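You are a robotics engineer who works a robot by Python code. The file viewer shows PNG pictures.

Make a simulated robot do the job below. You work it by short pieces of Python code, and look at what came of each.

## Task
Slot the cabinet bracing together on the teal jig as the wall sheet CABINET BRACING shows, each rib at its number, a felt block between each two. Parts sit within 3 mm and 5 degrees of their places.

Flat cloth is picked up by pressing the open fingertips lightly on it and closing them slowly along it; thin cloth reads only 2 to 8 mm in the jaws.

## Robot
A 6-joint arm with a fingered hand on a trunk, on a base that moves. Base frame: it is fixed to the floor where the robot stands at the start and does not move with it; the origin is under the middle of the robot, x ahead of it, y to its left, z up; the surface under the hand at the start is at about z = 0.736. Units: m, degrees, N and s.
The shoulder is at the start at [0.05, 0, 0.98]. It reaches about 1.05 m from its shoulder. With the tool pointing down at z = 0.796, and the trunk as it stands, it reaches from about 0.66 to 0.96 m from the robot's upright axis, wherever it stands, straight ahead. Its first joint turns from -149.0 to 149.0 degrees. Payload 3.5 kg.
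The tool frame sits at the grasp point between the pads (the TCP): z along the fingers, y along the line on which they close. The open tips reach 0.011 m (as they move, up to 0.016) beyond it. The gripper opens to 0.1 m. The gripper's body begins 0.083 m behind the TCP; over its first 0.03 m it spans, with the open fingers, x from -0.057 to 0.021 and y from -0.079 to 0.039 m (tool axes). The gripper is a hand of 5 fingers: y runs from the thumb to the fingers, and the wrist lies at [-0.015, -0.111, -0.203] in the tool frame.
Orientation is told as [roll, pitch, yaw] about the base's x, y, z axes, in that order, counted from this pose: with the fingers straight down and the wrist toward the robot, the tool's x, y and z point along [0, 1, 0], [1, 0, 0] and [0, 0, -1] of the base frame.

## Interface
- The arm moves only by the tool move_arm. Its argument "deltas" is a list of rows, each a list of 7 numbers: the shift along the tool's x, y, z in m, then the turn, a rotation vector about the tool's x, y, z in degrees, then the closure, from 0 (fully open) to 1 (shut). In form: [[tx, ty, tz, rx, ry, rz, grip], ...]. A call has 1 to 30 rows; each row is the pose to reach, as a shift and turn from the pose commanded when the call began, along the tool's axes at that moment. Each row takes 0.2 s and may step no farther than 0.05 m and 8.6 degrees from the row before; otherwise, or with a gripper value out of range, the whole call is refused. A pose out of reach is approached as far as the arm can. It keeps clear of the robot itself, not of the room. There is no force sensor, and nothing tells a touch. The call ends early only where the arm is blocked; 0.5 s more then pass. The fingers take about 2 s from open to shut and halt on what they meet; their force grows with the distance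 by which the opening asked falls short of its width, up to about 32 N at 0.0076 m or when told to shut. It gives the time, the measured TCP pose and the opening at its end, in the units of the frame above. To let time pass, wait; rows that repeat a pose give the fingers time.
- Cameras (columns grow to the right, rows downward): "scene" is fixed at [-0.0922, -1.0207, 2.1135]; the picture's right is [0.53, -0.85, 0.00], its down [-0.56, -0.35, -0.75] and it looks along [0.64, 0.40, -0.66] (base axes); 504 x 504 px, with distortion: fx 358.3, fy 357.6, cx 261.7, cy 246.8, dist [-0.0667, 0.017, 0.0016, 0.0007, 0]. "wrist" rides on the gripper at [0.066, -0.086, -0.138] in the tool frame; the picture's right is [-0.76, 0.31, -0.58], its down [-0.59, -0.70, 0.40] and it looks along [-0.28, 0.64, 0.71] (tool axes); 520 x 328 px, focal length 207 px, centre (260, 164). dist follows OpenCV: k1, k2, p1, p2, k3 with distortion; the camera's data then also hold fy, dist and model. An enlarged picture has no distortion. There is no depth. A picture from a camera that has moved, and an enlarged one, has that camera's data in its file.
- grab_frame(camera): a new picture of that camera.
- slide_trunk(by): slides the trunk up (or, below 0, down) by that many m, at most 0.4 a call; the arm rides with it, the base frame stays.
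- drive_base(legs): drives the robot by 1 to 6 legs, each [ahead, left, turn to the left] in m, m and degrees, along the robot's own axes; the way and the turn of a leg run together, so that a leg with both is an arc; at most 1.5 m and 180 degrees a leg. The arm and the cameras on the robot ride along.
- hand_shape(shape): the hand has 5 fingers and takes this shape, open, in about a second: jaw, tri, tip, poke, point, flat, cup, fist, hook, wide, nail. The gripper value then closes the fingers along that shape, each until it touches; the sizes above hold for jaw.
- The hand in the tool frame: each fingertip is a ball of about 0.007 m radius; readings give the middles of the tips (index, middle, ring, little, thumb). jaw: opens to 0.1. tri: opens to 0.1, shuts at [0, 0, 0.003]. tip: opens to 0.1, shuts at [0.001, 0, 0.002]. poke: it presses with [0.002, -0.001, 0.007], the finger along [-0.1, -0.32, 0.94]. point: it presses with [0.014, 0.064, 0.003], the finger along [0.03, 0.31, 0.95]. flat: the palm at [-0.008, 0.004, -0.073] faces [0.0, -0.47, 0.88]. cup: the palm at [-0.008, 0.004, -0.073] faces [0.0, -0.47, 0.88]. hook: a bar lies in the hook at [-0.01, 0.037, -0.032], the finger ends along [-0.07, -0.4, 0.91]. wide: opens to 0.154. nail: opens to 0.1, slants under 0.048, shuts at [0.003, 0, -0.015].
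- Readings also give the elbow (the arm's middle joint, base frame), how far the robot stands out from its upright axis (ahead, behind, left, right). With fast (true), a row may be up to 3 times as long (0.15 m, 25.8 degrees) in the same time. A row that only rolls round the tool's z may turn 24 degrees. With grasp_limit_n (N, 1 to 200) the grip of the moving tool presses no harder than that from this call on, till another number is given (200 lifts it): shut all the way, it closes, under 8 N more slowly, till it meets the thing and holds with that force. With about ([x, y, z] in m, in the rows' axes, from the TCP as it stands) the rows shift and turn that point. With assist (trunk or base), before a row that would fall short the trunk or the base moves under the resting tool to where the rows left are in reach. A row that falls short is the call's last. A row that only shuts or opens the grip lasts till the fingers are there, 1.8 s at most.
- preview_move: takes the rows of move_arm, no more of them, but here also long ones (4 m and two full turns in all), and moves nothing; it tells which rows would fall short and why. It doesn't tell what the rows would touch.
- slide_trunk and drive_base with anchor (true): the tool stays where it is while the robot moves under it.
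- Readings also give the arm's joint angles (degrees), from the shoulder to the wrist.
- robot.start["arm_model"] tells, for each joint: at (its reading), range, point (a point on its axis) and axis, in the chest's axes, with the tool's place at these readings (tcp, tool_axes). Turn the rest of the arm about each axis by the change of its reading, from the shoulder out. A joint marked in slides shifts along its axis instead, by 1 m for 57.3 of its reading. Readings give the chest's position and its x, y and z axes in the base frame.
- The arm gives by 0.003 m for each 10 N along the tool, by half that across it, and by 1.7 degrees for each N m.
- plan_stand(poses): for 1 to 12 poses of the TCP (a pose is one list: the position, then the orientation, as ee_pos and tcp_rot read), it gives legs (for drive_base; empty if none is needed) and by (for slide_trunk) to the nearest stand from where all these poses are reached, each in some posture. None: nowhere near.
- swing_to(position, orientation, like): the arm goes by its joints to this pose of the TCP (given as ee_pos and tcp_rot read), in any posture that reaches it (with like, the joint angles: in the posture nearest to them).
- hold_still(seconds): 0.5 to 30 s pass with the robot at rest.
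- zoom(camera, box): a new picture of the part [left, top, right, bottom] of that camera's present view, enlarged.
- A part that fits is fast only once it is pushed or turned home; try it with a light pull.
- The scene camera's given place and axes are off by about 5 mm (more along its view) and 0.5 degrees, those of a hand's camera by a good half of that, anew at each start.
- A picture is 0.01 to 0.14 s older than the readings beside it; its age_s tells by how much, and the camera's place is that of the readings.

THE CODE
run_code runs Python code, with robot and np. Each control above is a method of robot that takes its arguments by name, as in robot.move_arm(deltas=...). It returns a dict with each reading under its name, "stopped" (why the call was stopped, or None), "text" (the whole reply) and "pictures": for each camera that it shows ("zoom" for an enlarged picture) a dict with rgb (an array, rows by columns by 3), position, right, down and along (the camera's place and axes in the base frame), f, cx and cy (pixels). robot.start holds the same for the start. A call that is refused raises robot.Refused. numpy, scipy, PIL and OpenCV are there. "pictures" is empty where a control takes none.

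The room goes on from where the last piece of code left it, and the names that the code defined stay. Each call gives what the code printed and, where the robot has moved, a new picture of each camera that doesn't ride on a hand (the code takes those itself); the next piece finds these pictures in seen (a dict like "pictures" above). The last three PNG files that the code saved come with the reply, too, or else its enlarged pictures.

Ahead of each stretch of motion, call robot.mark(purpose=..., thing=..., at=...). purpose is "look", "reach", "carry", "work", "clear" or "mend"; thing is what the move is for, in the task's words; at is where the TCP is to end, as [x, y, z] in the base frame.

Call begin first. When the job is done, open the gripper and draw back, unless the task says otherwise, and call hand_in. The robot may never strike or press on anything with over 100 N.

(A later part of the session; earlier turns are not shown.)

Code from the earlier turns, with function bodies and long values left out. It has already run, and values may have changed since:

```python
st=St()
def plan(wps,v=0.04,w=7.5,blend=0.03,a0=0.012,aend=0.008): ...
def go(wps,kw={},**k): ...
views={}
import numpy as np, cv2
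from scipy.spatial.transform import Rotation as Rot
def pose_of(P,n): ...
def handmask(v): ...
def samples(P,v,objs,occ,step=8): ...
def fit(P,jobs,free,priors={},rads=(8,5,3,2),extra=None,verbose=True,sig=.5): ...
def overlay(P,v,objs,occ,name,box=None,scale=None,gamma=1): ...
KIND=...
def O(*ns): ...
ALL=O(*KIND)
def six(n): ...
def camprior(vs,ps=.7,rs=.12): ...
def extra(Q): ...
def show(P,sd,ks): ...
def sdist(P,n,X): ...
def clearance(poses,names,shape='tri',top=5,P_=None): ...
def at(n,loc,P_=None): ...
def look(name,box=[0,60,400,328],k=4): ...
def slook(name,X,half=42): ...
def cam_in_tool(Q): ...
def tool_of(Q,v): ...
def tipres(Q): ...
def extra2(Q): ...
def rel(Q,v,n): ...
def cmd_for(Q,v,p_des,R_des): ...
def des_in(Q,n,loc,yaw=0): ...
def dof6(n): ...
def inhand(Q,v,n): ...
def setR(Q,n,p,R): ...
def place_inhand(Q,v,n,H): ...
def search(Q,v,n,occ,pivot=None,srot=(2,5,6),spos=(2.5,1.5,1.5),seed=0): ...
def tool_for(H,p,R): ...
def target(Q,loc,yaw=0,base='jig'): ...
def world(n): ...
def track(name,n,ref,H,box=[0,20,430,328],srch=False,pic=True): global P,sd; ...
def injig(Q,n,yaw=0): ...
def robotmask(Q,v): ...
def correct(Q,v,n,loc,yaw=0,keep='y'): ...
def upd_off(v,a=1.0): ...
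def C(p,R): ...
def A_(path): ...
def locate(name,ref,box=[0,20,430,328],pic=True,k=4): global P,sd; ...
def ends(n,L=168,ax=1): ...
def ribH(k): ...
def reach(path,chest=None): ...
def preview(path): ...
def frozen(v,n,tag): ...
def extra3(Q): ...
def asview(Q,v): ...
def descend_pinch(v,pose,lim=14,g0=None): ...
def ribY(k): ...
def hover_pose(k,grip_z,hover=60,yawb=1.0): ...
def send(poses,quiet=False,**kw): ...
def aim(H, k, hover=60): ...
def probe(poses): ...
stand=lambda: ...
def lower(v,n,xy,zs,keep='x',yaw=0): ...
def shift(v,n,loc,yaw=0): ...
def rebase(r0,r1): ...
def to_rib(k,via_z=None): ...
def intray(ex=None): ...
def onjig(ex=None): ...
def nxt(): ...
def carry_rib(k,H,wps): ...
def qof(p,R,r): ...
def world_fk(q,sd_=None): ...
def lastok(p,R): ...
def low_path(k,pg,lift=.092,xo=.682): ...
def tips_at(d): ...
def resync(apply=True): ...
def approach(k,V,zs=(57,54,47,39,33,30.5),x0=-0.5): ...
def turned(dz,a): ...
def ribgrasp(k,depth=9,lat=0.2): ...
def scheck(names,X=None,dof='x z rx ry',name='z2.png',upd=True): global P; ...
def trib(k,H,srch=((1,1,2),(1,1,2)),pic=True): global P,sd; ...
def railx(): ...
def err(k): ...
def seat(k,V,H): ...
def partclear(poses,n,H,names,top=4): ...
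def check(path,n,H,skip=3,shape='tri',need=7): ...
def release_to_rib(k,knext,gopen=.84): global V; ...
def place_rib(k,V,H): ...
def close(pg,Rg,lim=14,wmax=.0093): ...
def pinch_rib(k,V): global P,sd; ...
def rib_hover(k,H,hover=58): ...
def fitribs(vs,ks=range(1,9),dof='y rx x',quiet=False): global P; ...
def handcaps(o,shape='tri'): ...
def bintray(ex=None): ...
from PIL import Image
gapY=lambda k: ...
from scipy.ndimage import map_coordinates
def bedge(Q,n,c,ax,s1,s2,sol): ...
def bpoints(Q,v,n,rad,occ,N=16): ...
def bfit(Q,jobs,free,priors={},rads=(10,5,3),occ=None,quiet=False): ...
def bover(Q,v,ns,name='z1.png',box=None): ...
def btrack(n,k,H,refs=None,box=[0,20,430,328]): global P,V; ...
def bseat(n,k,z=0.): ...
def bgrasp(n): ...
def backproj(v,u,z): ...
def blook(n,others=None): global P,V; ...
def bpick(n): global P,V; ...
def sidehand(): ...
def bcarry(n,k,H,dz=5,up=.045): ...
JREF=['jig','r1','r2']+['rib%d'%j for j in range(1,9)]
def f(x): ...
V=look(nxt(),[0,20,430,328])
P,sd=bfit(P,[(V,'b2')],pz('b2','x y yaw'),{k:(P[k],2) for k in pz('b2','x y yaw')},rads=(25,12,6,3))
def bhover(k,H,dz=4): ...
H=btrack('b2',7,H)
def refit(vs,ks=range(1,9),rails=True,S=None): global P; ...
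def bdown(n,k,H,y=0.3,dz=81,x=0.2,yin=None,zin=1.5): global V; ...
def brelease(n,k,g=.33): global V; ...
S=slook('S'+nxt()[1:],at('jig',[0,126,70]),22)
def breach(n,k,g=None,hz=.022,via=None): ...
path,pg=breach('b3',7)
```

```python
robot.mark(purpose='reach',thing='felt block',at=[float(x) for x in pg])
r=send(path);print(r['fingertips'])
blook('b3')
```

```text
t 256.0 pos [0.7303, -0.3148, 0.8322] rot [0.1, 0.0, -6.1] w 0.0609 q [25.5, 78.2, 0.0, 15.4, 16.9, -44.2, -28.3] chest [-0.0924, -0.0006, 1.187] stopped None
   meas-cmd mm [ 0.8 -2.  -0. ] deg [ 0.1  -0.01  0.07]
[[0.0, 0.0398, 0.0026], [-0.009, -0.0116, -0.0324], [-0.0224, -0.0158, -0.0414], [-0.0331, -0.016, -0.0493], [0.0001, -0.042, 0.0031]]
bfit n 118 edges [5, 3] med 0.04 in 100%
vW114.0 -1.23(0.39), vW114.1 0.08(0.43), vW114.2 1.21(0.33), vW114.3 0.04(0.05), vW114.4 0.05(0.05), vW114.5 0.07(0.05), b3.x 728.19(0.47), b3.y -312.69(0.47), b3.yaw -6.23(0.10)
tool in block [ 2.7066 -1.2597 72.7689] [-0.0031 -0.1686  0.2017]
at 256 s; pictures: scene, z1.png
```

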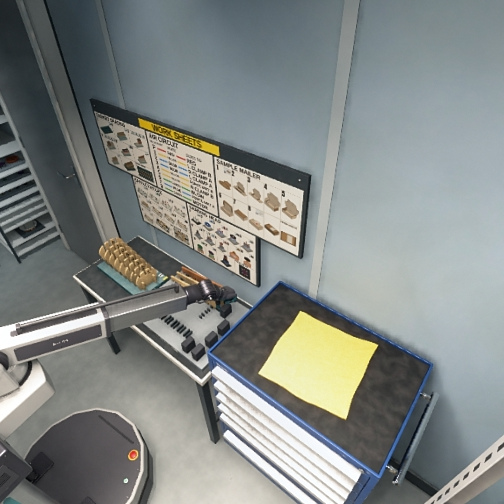

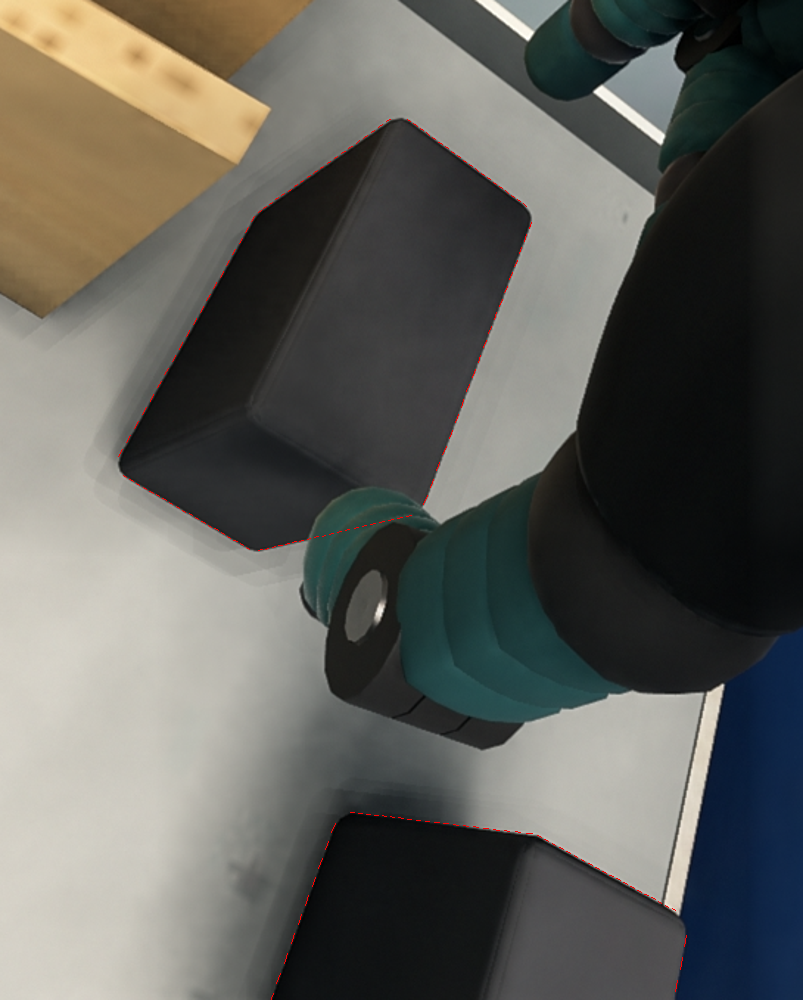

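```python
def bgrasp(n): return des_in(P,n,[2.0,-0.3,52.],0)
H=bpick('b3')
def bcarry(n,k,H,dz=4,up=.045,via=None):
    ph,Rh=bhover(k,H,dz);p0=st.p.copy()
    pm=target(P,[0,-185,0])[0];pm[2]=ph[2]+.012-.004*(k-1)
    pq=ph-pose_of(P,'jig')[1][:,1]*.012+[0,0,.010]
    path=plan([(p0+[0,0,up],None,None)]+(via or [])+[(pm,Rh,None),(pq,Rh,None),(ph,Rh,None)],v=.045,blend=.035,aend=.006)
    check(path,n,H,skip=1,shape='tip',need=5)
    robot.mark(purpose='carry',thing='felt block',at=[float(x) for x in tool_for(H,*target(P,[0,gapY(k),ribH(k)-80]))[0]])
    return send(path)
r=bcarry('b3',6,H,up=.115)
H=btrack('b3',6,H)
```

```text
t 257.0 pos [0.729, -0.3112, 0.809] rot [0.1, 0.0, -6.1] w 0.0609 q [25.4, 76.6, 0.0, 15.5, 17.3, -42.5, -28.8] chest [-0.0924, -0.0006, 1.187] stopped None
   meas-cmd mm [ 0.1  0.6 -2.4] deg [ 0.1  -0.01  0.07]
closed 258.3 0.046 [[0.0002, 0.0274, 0.0039], [-0.0085, -0.0151, -0.0392], [-0.0226, -0.0178, -0.0456], [-0.0307, -0.0178, -0.0553], [0.0005, -0.0355, 0.0034]]
Traceback (most recent call last):
  File "code126", line 2, in <module>
    H=bpick('b3')
  File "code109", line 9, in bpick
    print('closed',r['clock'],r['gripper_width'],r['fingertips']);assert .046<r['gripper_width']<.053
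                                                                         ^^^^^^^^^^^^^^^^^^^^^^^^^^^^
AssertionError
at 258 s; pictures: scene
```

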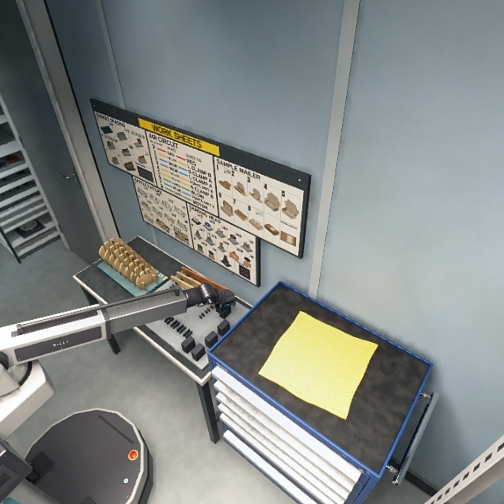

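```python
def bmeas(n):
    global P,V
    V=look(nxt(),[0,20,430,328]);nm=V['name']
    P,sd=fit(P,[(V,O('tA','tB'),ALL)],six('v'+nm),{k:(0,1.2 if i<3 else .15) for i,k in enumerate(six('v'+nm))},rads=(8,4,2),verbose=False);show(P,sd,six('v'+nm))
    P,sd=bfit(P,[(V,n)],dof6(n),{k:(P[k],1.5 if k[-2:] in('.x','.y','aw') else .5) for k in dof6(n)},rads=(16,8,4,3));show(P,sd,dof6(n))
    print('tool in block',*rel(P,V,n));bover(P,V,[n]);return inhand(P,V,n)
def bpick(n):
    pose=bgrasp(n);pg,Rg=cmd_for(P,V,*pose)
    if np.degrees(Rot.from_matrix(Rg@st.R.T).magnitude())<.8: Rg=st.R
    pn=C(*pose)[0];pg=(pg+pn)/2+[0,0,.0005]
    path=plan([(np.r_[pg[:2],st.p[2]-.010],Rg,None),(pg,Rg,None)],v=.015,a0=.008,aend=.005,blend=.005)
    r=send(path)
    r=send([(pg,Rg,1.0)],grasp_limit_n=10,quiet=True)
    if r['gripper_width']>.0505: r=send([(pg,Rg,1.0)],quiet=True)
    print('closed',r['clock'],r['gripper_width'],r['fingertips']);assert .043<r['gripper_width']<.053
    return bmeas(n)
def bcarry(n,k,H,dz=4,up=.045,via=None):
    ph,Rh=bhover(k,H,dz);p0=st.p.copy()
    pm=target(P,[0,-185,0])[0];pm[2]=ph[2]+.012-.004*(k-1)
    pq=ph-pose_of(P,'jig')[1][:,1]*.012+[0,0,.010]
    path=plan([(p0+[0,0,up],None,None)]+(via or [])+[(pm,Rh,None),(pq,Rh,None),(ph,Rh,None)],v=.045,blend=.035,aend=.006)
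    check(path,n,H,skip=1,shape='tip',need=5)
    robot.mark(purpose='carry',thing='felt block',at=[float(x) for x in tool_for(H,*target(P,[0,gapY(k),ribH(k)-80]))[0]])
    return send(path)
H=bmeas('b3')
```

```text
vW115.0 1.07(0.15), vW115.1 0.69(0.13), vW115.2 -0.27(0.16), vW115.3 0.01(0.04), vW115.4 -0.08(0.06), vW115.5 0.01(0.02)
bfit n 56 edges [4] med 0.06 in 100%
b3.x 724.57(0.06), b3.y -312.43(0.05), b3.z 759.02(0.16), b3.yaw -6.22(0.12), b3.rx -0.03(0.11), b3.ry -0.21(0.30)
tool in block [ 4.2975  1.6722 51.9162] [0.044  0.1255 0.2128]
at 258 s; pictures: z1.png
```

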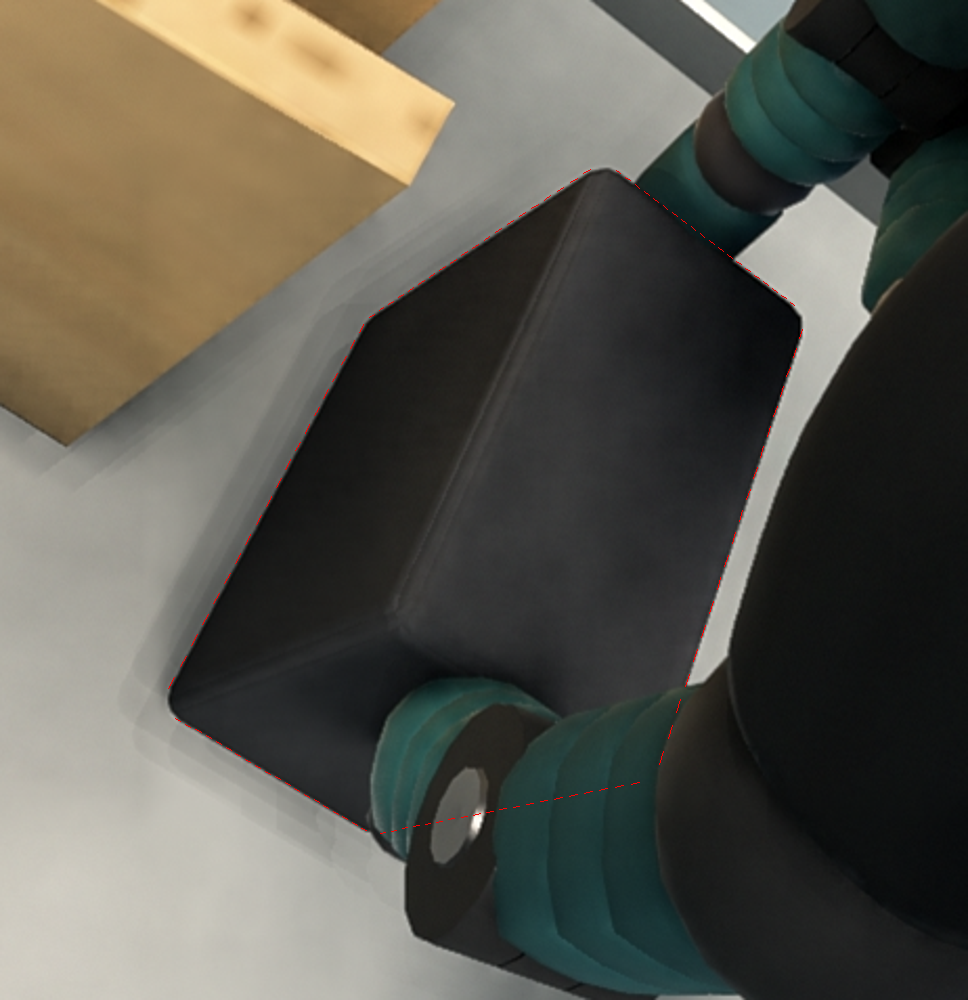

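```python
r=bcarry('b3',6,H,up=.115)
def btrack(n,k,H,prev=None):
    global P,V
    V=look(nxt(),[0,20,430,328]);nm=V['name'];place_inhand(P,V,n,H)
    P,sd=fit(P,[(V,O(*JREF),ALL)],six('v'+nm),{k_:(0,1.2 if i<3 else .15) for i,k_ in enumerate(six('v'+nm))},rads=(12,8,4,2),verbose=False)
    place_inhand(P,V,n,H)
    refit([V],ks=[j for j in range(k-1,k+4) if 1<=j<=8],rails=False)
    place_inhand(P,V,n,H)
    P,sd=bfit(P,[(V,n)],dof6(n),{k_:(P[k_],3) for k_ in dof6(n)},rads=(20,10,5,3))
    print('tool in block',*rel(P,V,n));pos,e=injig(P,n);print('block in gap',(pos-[0,gapY(k),0]).round(1),e.round(2))
    overlay(P,V,O(*JREF),ALL,'z2.png',box=[0,200,1400,1232],scale=.9);bover(P,V,[n]+(prev or []))
    return inhand(P,V,n)
H=btrack('b3',6,H,['b2'])
```

```text
22 rows
boom 0.609..0.747 (0.480..0.811), wrist bend 43..60 (115)
part clear mm: [('rib7', 5.0), ('rib6', 10.2), ('rib5', 21.6), ('tA', 22.7)]
clear mm: [('tA', 'thumb', 29.4), ('tA', 'index', 29.5), ('tB', 'index', 33.0), ('tA', 'thumb1', 40.3), ('tB', 'thumb', 43.0)]
Traceback (most recent call last):
  File "code128", line 1, in <module>
    r=bcarry('b3',6,H,up=.115)
  File "code127", line 22, in bcarry
    check(path,n,H,skip=1,shape='tip',need=5)
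    ~~~~~^^^^^^^^^^^^^^^^^^^^^^^^^^^^^^^^^^^^
  File "code80", line 14, in check
    print(len(path),'rows');reach(path);c=partclear(A_(path[skip:]),n,H,list(KIND));clearance(A_(path[skip:]),world(n),shape);assert c>=need
                                                                                                                                     ^^^^^^^
AssertionError
at 258 s; pictures: none, as the robot has not moved
```

```python
def btrack(n,k,H,prev=None):
    global P,V
    V=look(nxt(),[0,20,430,328]);nm=V['name'];place_inhand(P,V,n,H)
    P,sd=fit(P,[(V,O(*JREF),ALL)],six('v'+nm),{k_:(0,1.2 if i<3 else .15) for i,k_ in enumerate(six('v'+nm))},rads=(12,8,4,2),verbose=False)
    place_inhand(P,V,n,H)
    refit([V],ks=[j for j in range(k-1,k+5) if 1<=j<=8],rails=False)
    place_inhand(P,V,n,H)
    P,sd=bfit(P,[(V,n)],dof6(n),{k_:(P[k_],3) for k_ in dof6(n)},rads=(20,10,5,3))
    print('tool in block',*rel(P,V,n));pos,e=injig(P,n);print('block in gap',(pos-[0,gapY(k),0]).round(1),e.round(2))
    overlay(P,V,O(*JREF),ALL,'z2.png',box=[0,200,1400,1232],scale=.9);bover(P,V,[n]+(prev or []))
    return inhand(P,V,n)
r=bcarry('b3',6,H,dz=5,up=.115)
H=btrack('b3',6,H,['b2'])
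```

```text
22 rows
boom 0.609..0.747 (0.480..0.811), wrist bend 43..60 (115)
part clear mm: [('rib7', 5.9), ('rib6', 11.1), ('rib5', 22.6), ('tA', 22.7)]
clear mm: [('tA', 'thumb', 29.4), ('tA', 'index', 29.5), ('tB', 'index', 33.0), ('tA', 'thumb1', 40.3), ('tB', 'thumb', 43.0)]
t 263.9 pos [0.7048, 0.3713, 0.9518] rot [0.1, 0.0, -7.2] w 0.0455 q [-30.2, 87.5, 0.0, 14.6, -24.8, -59.1, 44.8] chest [-0.092, 0.0011, 1.187] stopped None
   meas-cmd mm [-1.5  1.8 -1.2] deg [ 0.04 -0.13 -0.14]
vW116.0 -1.07(0.44), vW116.1 0.63(0.37), vW116.2 0.66(0.23), vW116.3 -0.01(0.06), vW116.4 0.09(0.07), vW116.5 0.09(0.05)
rib5 [-0.  -0.1  0.3] [ 0.08 -0.05 -0.  ] top [-0.1 -0.2] sd rx 0.30
rib6 [-0.  -0.2  0.3] [ 0.06 -0.08 -0.  ] top [-0.2 -0.3] sd rx 0.15
rib7 [-0.   0.8  0.2] [ 2.16 -0.   -0.  ] top [-0.  -4.3] sd rx 0.11
rib8 [-0.7 -2.5  0.3] [-2.26 -0.06  0.  ] top [-0.9  3.2] sd rx 0.12
bfit n 52 edges [5] med 0.09 in 100%
tool in block [ 4.4213  1.8684 51.7107] [ 0.7795  0.8842 -0.1781]
block in gap [  0.7  -2.9 140. ] [-0.74 -1.01  0.12]
at 264 s; pictures: scene, z2.png, z1.png
```

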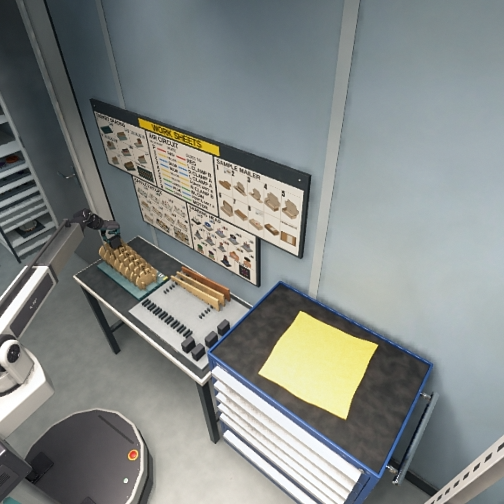

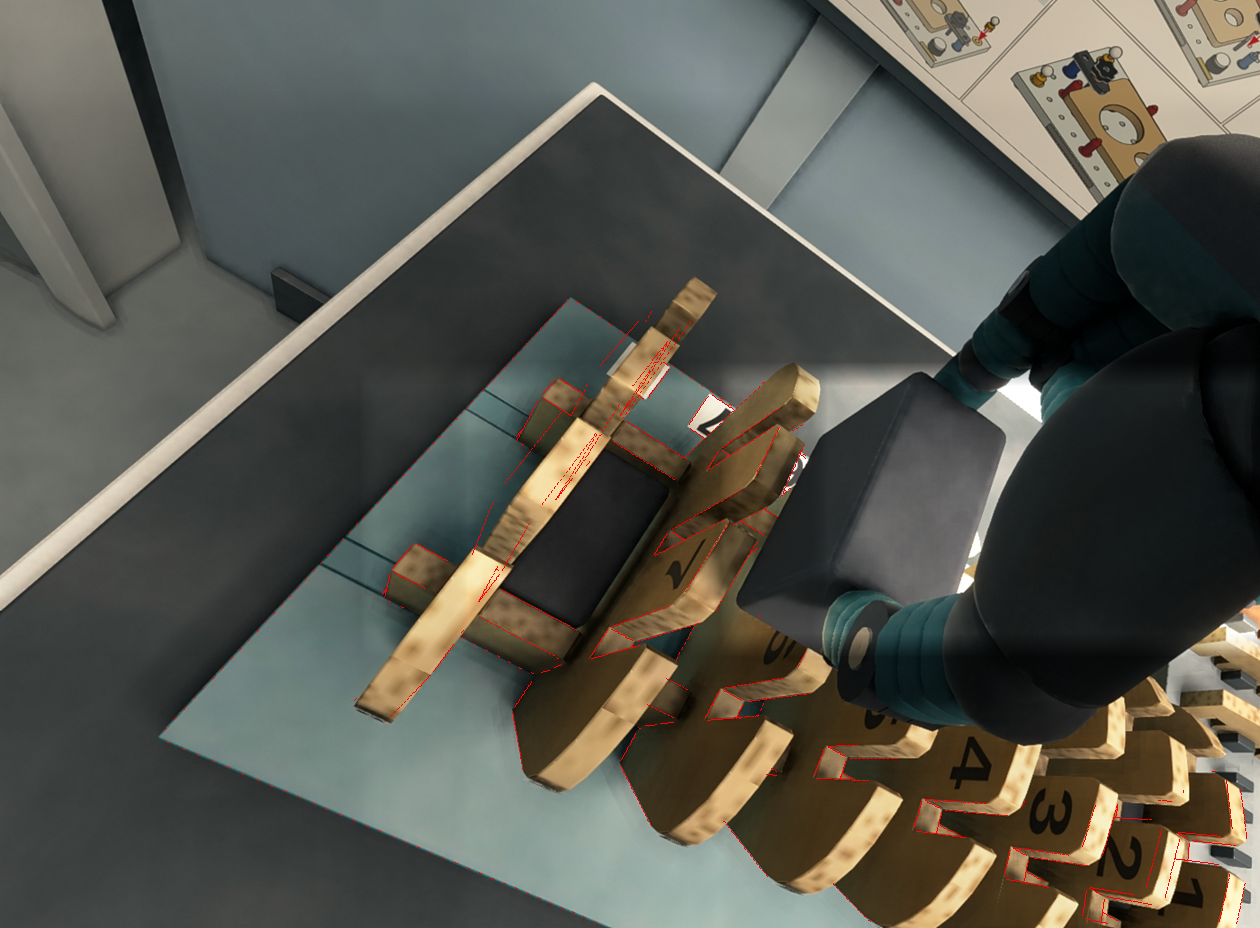

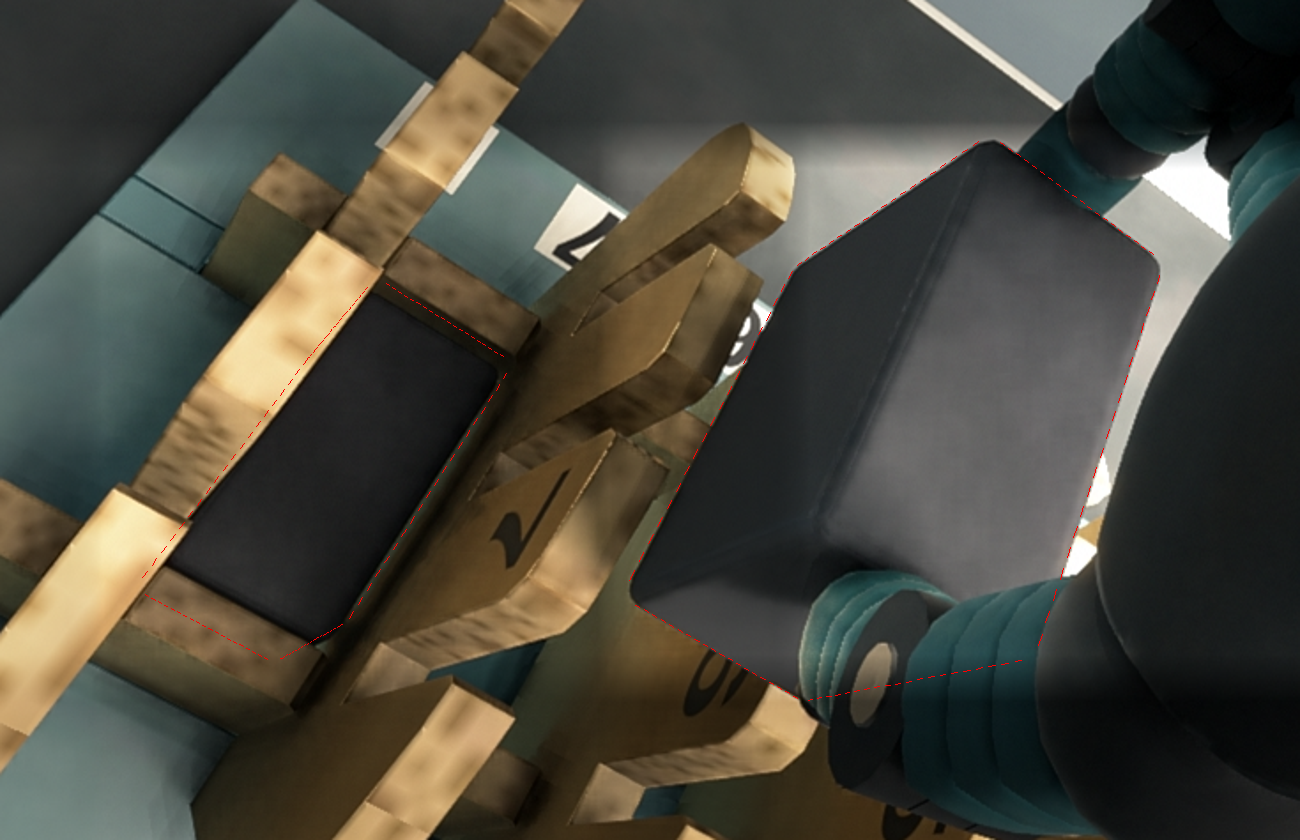

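```python
setR(P,'b2',*target(P,[-2.,gapY(7),0]))
setR(P,'rib8',*target(P,[0,ribY(8),0.3]))
def bstep(n,k,H,pts,v=.006,pic=True):
    global V,P
    wp=[(shift(V,n,[x,gapY(k)+y,ribH(k)+z])[0],None,None) for x,y,z in pts]
    r=go(wp,v=v,a0=.004,aend=.004,blend=.001)
    return btrack(n,k,H)
H=bstep('b3',6,H,[(0.5,-6,7.5),(0.5,-6,4.0)])
```

```text
t 264.6 pos [0.7049, 0.3692, 0.9464] rot [0.1, 0.0, -7.2] w 0.0455 q [-30.1, 87.2, 0.0, 14.6, -24.9, -58.8, 44.8] chest [-0.0921, 0.0011, 1.187] stopped None
   meas-cmd mm [-0.8  2.8 -1.1] deg [ 0.04 -0.13 -0.14]
vW117.0 -0.89(0.44), vW117.1 0.87(0.36), vW117.2 -0.41(0.22), vW117.3 -0.04(0.05), vW117.4 0.10(0.07), vW117.5 0.11(0.05)
rib5 [-0.1 -0.2  0.3] [ 0.06 -0.01 -0.  ] top [-0.1 -0.3] sd rx 0.30
rib6 [-0.1 -0.3  0.3] [ 0.03 -0.05 -0.  ] top [-0.2 -0.3] sd rx 0.14
rib7 [-0.1  0.8  0.2] [ 2.13 -0.01 -0.  ] top [-0.1 -4.3] sd rx 0.11
rib8 [ 1.  -0.6  0.3] [-0.08  0.16 -0.  ] top [ 1.4 -0.4] sd rx 0.18
bfit n 51 edges [5] med 0.07 in 100%
tool in block [ 4.4326  1.865  51.6991] [ 0.7886  0.8978 -0.1818]
block in gap [  0.4  -5.  135.9] [-0.76 -1.03  0.13]
at 265 s; pictures: scene, z2.png, z1.png
```

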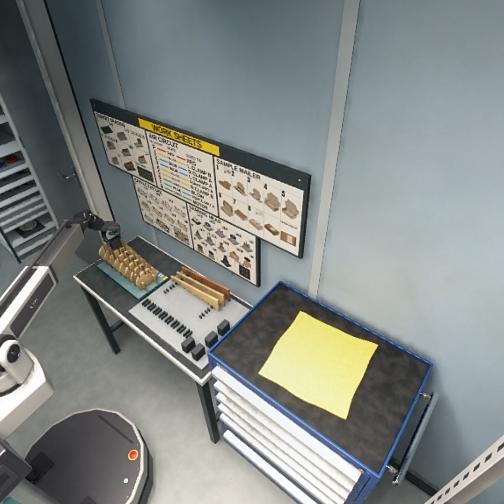

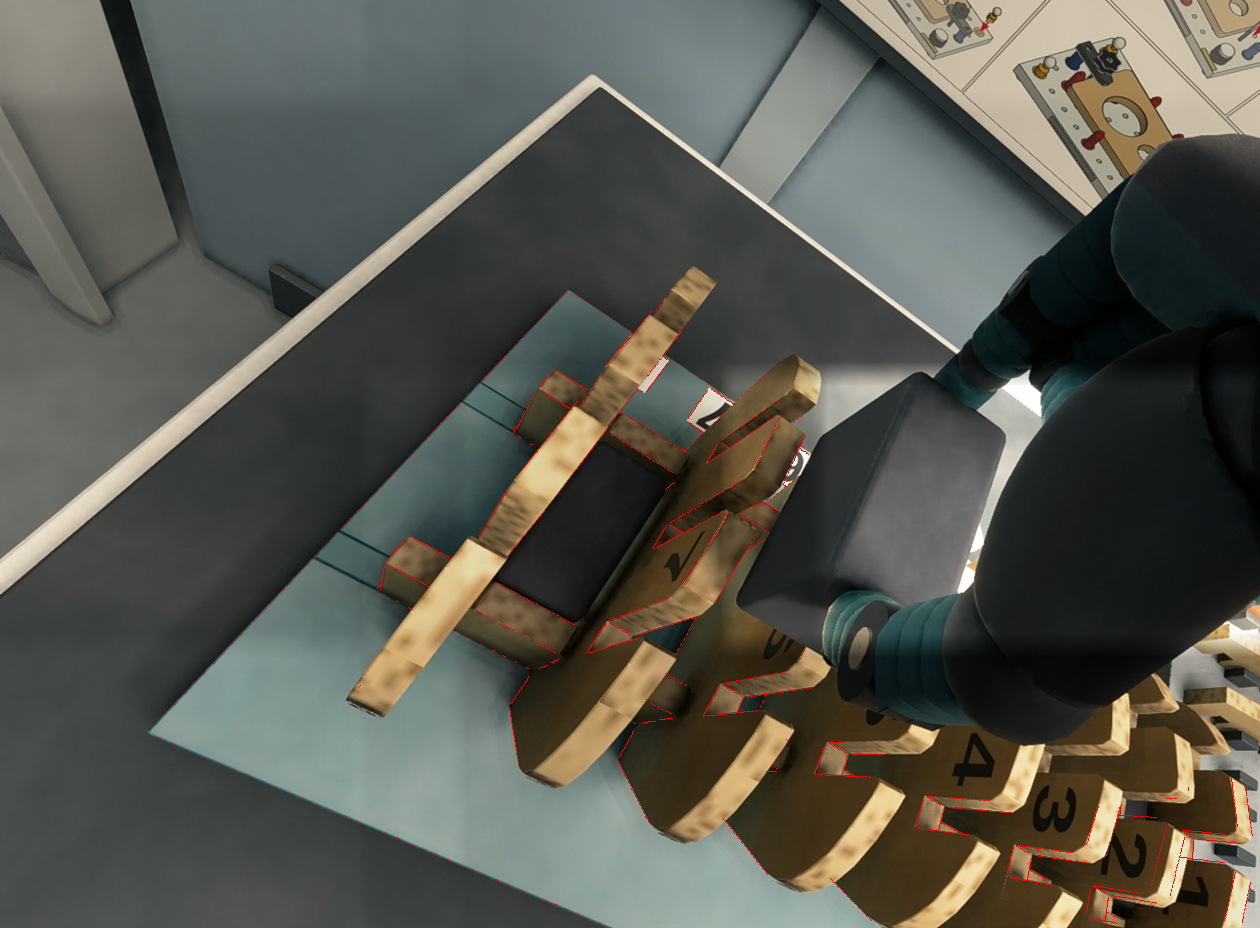

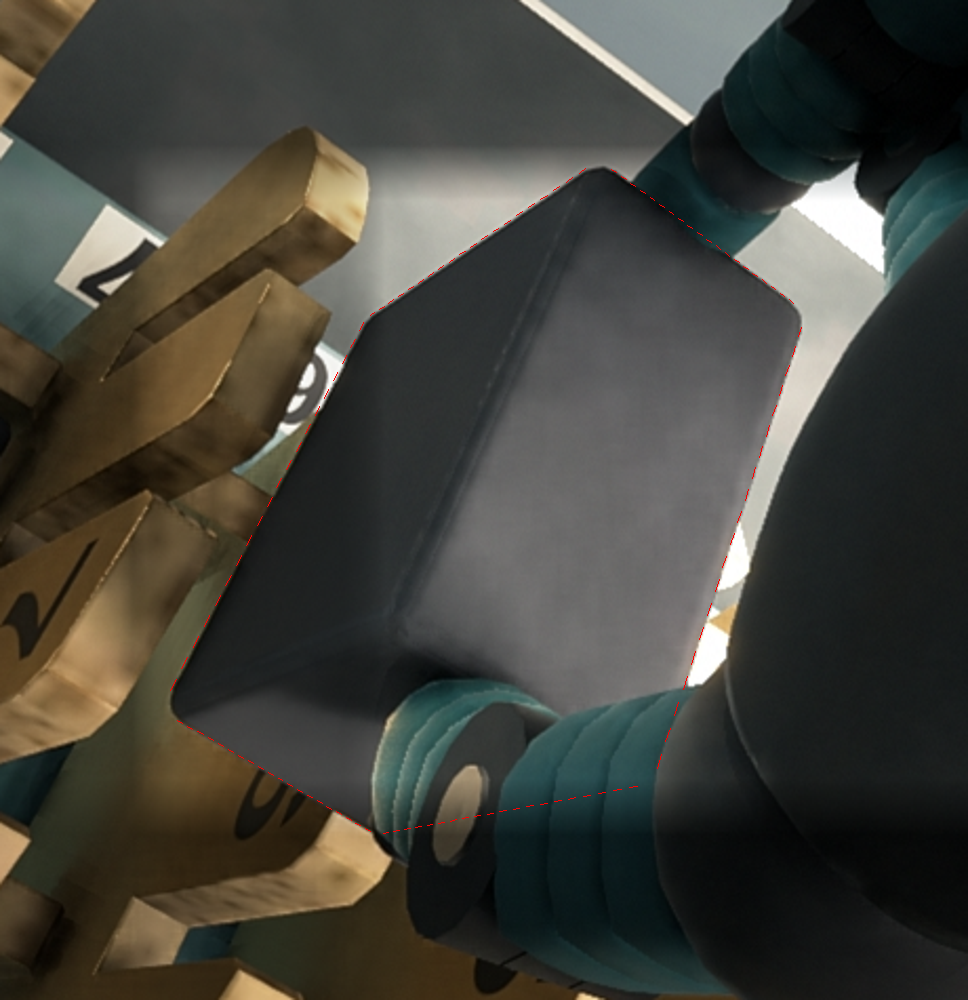

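```python
Rj=pose_of(P,'jig')[1]
for nm in ['W92','W93','W94','W100','W110','W111','W112','W116','W117']:
    v=views[nm];pt,Rt=tool_of(P,v)
    print(nm,'true-cmd',(Rj.T@(pt-v['cmd'][0])*1000).round(1),'read-cmd',(Rj.T@(np.array(v['r']['ee_pos'])-v['cmd'][0])*1000).round(1),'true-read',(Rj.T@(pt-v['r']['ee_pos'])*1000).round(1))
```

```text
W92 true-cmd [-0.4  1.9  0.7] read-cmd [-0.5  1.5  0.2] true-read [0.1 0.4 0.6]
W93 true-cmd [ 0.7  0.6 -1. ] read-cmd [ 0.  -1.1 -1. ] true-read [0.7 1.7 0. ]
W94 true-cmd [ 0.7  0.7 -0.9] read-cmd [-0.  -1.1 -0.9] true-read [ 0.7  1.8 -0.1]
W100 true-cmd [ 2.   0.9 -0.7] read-cmd [ 1.  -1.  -0.2] true-read [ 0.9  1.9 -0.4]
W110 true-cmd [ 1.2  2.1 -1.6] read-cmd [ 0.3  2.4 -1.8] true-read [ 0.9 -0.3  0.2]
W111 true-cmd [ 0.6 -0.4 -0.8] read-cmd [ 0.3 -1.7 -1. ] true-read [0.3 1.3 0.2]
W112 true-cmd [ 0.7  0.3 -1.1] read-cmd [-0.1 -1.3 -2.8] true-read [0.7 1.6 1.7]
W116 true-cmd [-0.8  1.9 -1.2] read-cmd [-1.7  1.6 -1.2] true-read [0.9 0.3 0. ]
W117 true-cmd [-0.9  2.9  0.3] read-cmd [-1.2  2.7 -1.1] true-read [0.3 0.2 1.3]
at 265 s; pictures: none, as the robot has not moved
```

```python
BIAS=np.array([.3,1.2,-.7])
def nshift(v,n,loc,w=(.5,.3,.5)):
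    Rj=pose_of(P,'jig')[1];e=Rj.T@(tool_of(P,v)[0]-v['cmd'][0])*1000-BIAS
    return shift(v,n,np.array(loc,float)+(1-np.array(w))*e)
def bstep(n,k,H,pts,v=.006):
    wp=[(nshift(V,n,[x,gapY(k)+y,ribH(k)+z])[0],None,None) for x,y,z in pts]
    r=go(wp,v=v,a0=.004,aend=.004,blend=.001)
    return btrack(n,k,H)
H=bstep('b3',6,H,[(0.4,-5.5,3.3),(0.4,1.2,3.0),(0.4,1.2,-9)],v=.004)
```

```text
t 266.1 pos [0.7056, 0.3741, 0.9346] rot [0.1, 0.0, -7.2] w 0.0461 q [-30.4, 86.2, 0.0, 14.8, -25.3, -58.0, 45.7] chest [-0.092, 0.0011, 1.187] stopped None
   meas-cmd mm [-0.5  0.3  1.1] deg [ 0.04 -0.13 -0.14]
vW118.0 -0.37(0.44), vW118.1 1.34(0.35), vW118.2 0.71(0.22), vW118.3 0.01(0.06), vW118.4 0.16(0.08), vW118.5 0.07(0.05)
rib5 [-0.1 -0.   0.3] [0.18 0.05 0.  ] top [-0.  -0.4] sd rx 0.47
rib6 [-0.  -0.2  0.3] [ 0.04 -0.07 -0.  ] top [-0.2 -0.3] sd rx 0.16
rib7 [0.1 0.6 0.3] [2.33 0.02 0.  ] top [ 0.1 -4.9] sd rx 0.20
rib8 [ 0.8 -0.9  0.2] [-0.24  0.14 -0.  ] top [ 1.1 -0.3] sd rx 0.19
bfit n 36 edges [4] med 0.04 in 100%
tool in block [ 3.1885  2.3442 51.7803] [ 0.7524  0.1308 -0.6389]
block in gap [  0.7  -0.2 122.6] [-0.8  -0.22  0.55]
at 266 s; pictures: scene, z2.png, z1.png
```

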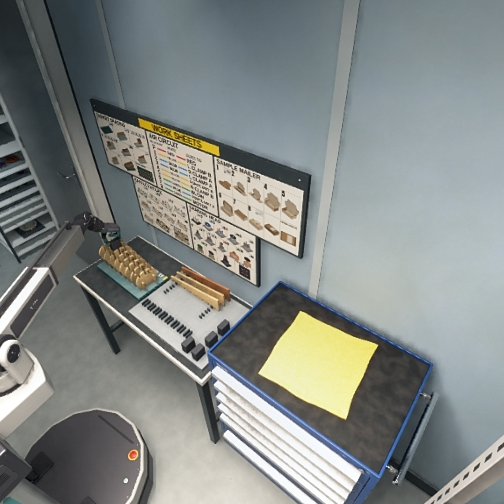

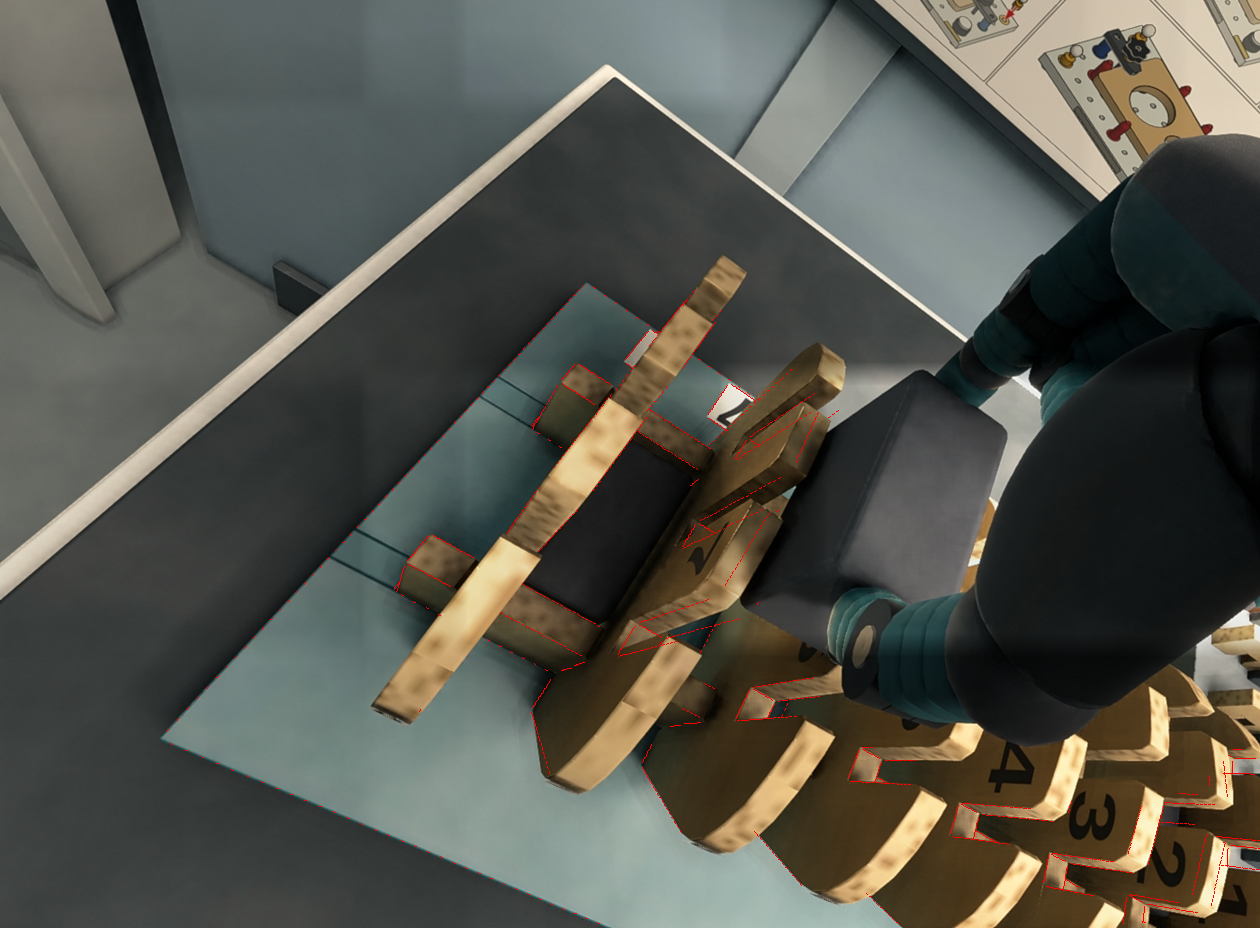

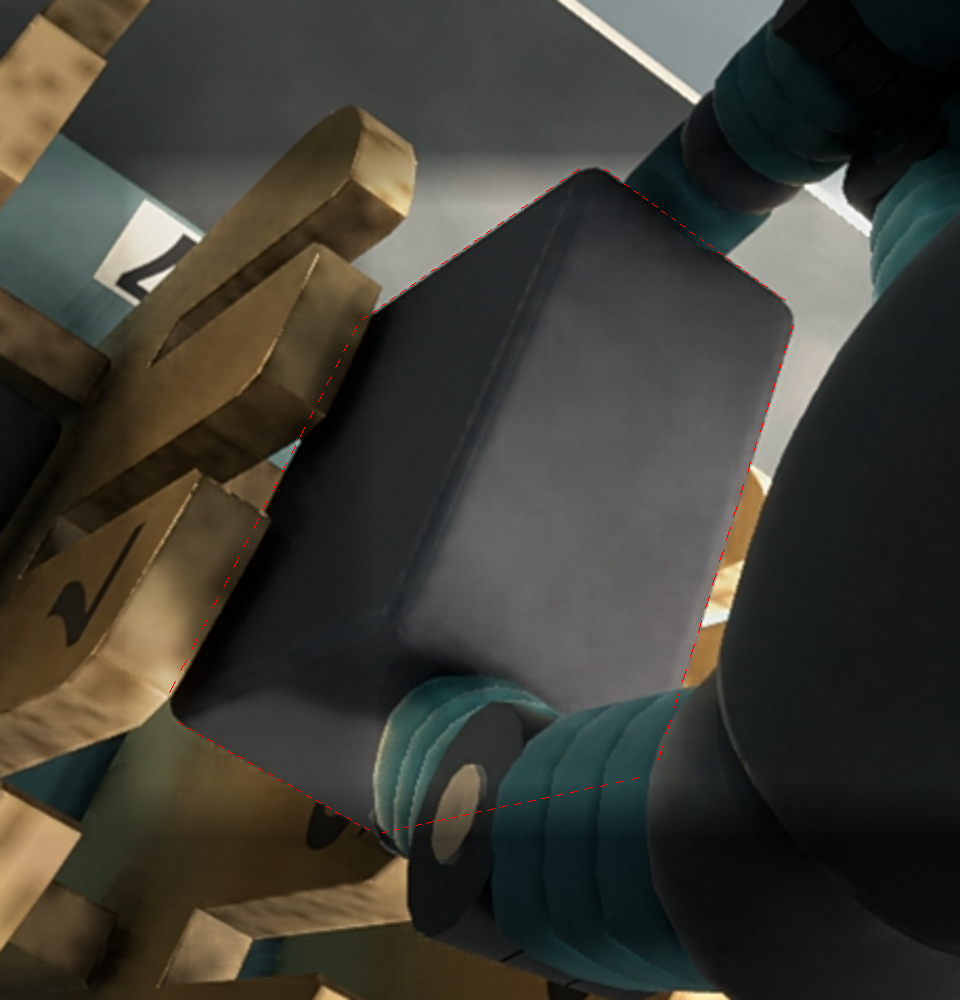

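```python
def bestrib(v,k,leans=(-2,-1,0,1,2)):
    global P
    n='rib%d'%k;res=[]
    for l in leans:
        Q=dict(P);p,R=target(P,[0,ribY(k)+l*.55,.3]);setR(Q,n,p,R@Rot.from_euler('x',l,degrees=True).as_matrix())
        pr={n+'.x':(Q[n+'.x'],.7),n+'.y':(Q[n+'.y'],.6),n+'.rx':(l,1.)}
        Q,sd=fit(Q,[(v,O(n),ALL)],list(pr),pr,rads=(6,4,2),verbose=False)
        s=samples(Q,v,O(n),ALL,step=6)[0];I=cv2.GaussianBlur(v['rgb'].astype(np.float32),(0,0),1.2);u=s['u'];nn=np.c_[-s['d'][:,1],s['d'][:,0]]
        g=np.sqrt(sum((map_coordinates(I[...,c],(u+nn*1.5).T[::-1],order=1)-map_coordinates(I[...,c],(u-nn*1.5).T[::-1],order=1))**2 for c in range(3)))
        res.append((np.tanh(g/20).mean(),Q))
    P=max(res,key=lambda t:t[0])[1];pos,e=injig(P,n)
    print(n,(pos-[0,ribY(k),0]).round(1),e.round(2),'top y %.1f'%(pos[1]-ribY(k)-np.radians(e[0])*ribH(k)),[round(float(t[0]),2) for t in res])
bestrib(V,7)
def bdown(n,k,H,y=0.,dz=81,x=0.2):
    global V
    p,R=nshift(V,n,[x,gapY(k)+y,ribH(k)-dz])
    r=go([(p,R,None)],v=.018,a0=.006,aend=.005);print(r['fingertips'])
    V=locate(nxt(),JREF,pic=False);place_inhand(P,V,n,H);pos,e=injig(P,n);print('block in gap',(pos-[0,gapY(k),0]).round(1),e.round(2))
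    for j in(k,k+1): bestrib(V,j)
    bover(P,V,[n])
bdown('b3',6,H,y=0.)
```

```text
rib7 [-0.  -0.1  0.3] [0.06 0.   0.  ] top y -0.2 [0.47, 0.88, 0.89, 0.89, 0.89]
t 267.8 pos [0.7066, 0.3733, 0.8608] rot [0.1, 0.0, -7.2] w 0.0461 q [-30.4, 80.6, 0.0, 15.3, -27.0, -53.0, 48.7] chest [-0.092, 0.0011, 1.187] stopped None
   meas-cmd mm [ 1.4 -0.6 -0.4] deg [ 0.04 -0.13 -0.14]
[[-0.0014, 0.0276, 0.0045], [-0.0084, -0.0164, -0.0487], [-0.0222, -0.0187, -0.0554], [-0.0318, -0.0167, -0.0637], [-0.0007, -0.0353, 0.0026]]
W119/jig 88/89 med 0.17 in 99%; W119/r1 43/47 med 0.30 in 81%; W119/r2 53/61 med 0.41 in 89%; W119/rib1 13/16 med 1.96 in 15%; W119/rib2 7/29 med 1.13 in 43%; W119/rib3 65/67 med 0.19 in 97%; W119/rib4 81/83 med 0.19 in 94%; W119/rib5 5/6 med 0.13 in 100%; W119/rib6 11/17 med 0.09 in 100%; W119/rib7 178/184 med 0.36 in 94%; W119/rib8 64/70 med 0.33 in 95%
vW119.0 0.03(0.09), vW119.1 0.74(0.09), vW119.2 0.07(0.06), vW119.3 0.07(0.03), vW119.4 0.17(0.02), vW119.5 0.10(0.01)
block in gap [ 1.   0.2 49.4] [-0.79 -0.24  0.57]
rib6 [-0.2 -0.3  0.3] [ 0.11  0.   -0.  ] top y -0.5 [0.8, 0.88, 0.95, 0.95, 0.93]
rib7 [-0.1 -0.1  0.3] [0.07 0.   0.  ] top y -0.2 [0.35, 0.88, 0.88, 0.89, 0.89]
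at 268 s; pictures: scene, z1.png
```

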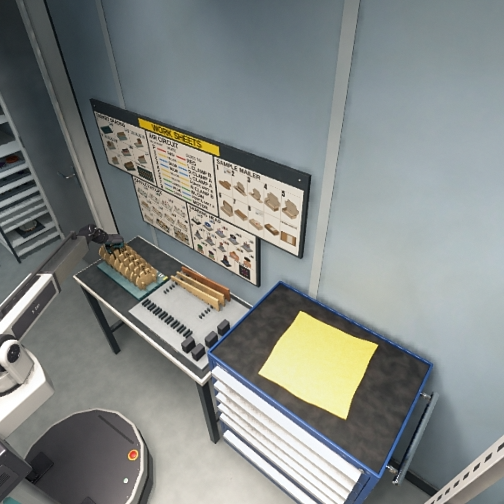

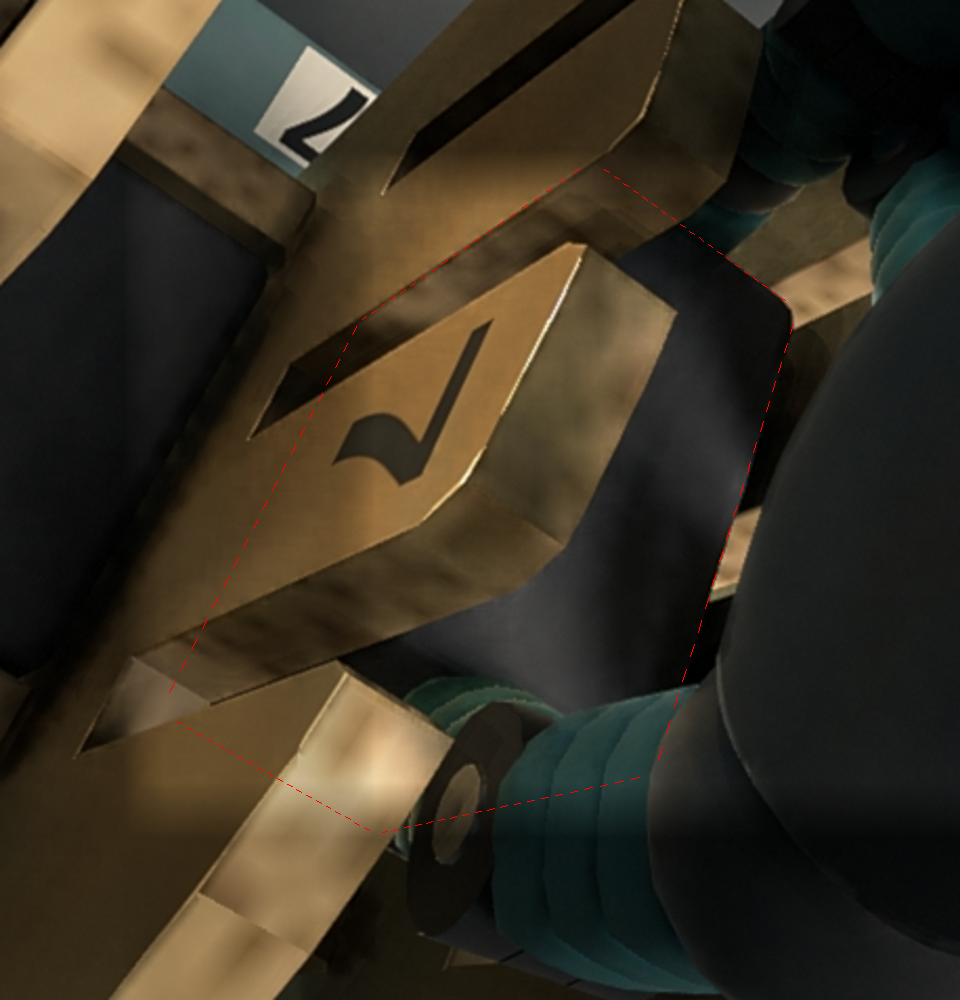

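```python
brelease('b3',6)
Image.open('z1.png').save('z2.png')
path,pg=breach('b0',6)
```

```text
t 269.5 pos [0.7065, 0.3734, 0.8613] rot [0.1, 0.0, -7.2] w 0.0693 q [-30.4, 80.6, 0.0, 15.3, -27.0, -53.0, 48.7] chest [-0.0921, 0.0011, 1.187] stopped None
   meas-cmd mm [ 1.3 -0.5  0.1] deg [ 0.04 -0.13 -0.14]
[[0.0002, 0.0413, 0.0033], [-0.0083, -0.0122, -0.0327], [-0.0231, -0.0165, -0.042], [-0.0326, -0.0163, -0.0503], [-0.0004, -0.0418, 0.0021]]
W120/jig 88/89 med 0.16 in 99%; W120/r1 44/47 med 0.32 in 80%; W120/r2 52/60 med 0.37 in 88%; W120/rib1 13/16 med 1.94 in 15%; W120/rib2 7/29 med 0.94 in 57%; W120/rib3 67/68 med 0.20 in 99%; W120/rib4 83/84 med 0.24 in 98%; W120/rib5 5/6 med 0.11 in 100%; W120/rib6 54/55 med 0.71 in 83%; W120/rib7 175/184 med 0.33 in 97%; W120/rib8 64/70 med 0.29 in 94%
vW120.0 0.04(0.09), vW120.1 0.83(0.09), vW120.2 0.05(0.06), vW120.3 0.08(0.03), vW120.4 0.17(0.02), vW120.5 0.11(0.01)
22 rows
boom 0.516..0.745 (0.480..0.811), wrist bend 42..57 (115)
clear mm: [('rib7', 'index', 8.9), ('rib7', 'thumb', 10.2), ('b0', 'thumb', 12.9), ('b0', 'index', 15.2), ('rib6', 'thumb', 16.4)]
clear mm: [('b0', 'thumb', 4.9), ('b0', 'index', 8.2), ('b0', 'thumb1', 15.4), ('b0', 'middle', 17.0), ('b0', 'middle1', 24.5)]
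at 270 s; pictures: scene, z1.png, z2.png
```

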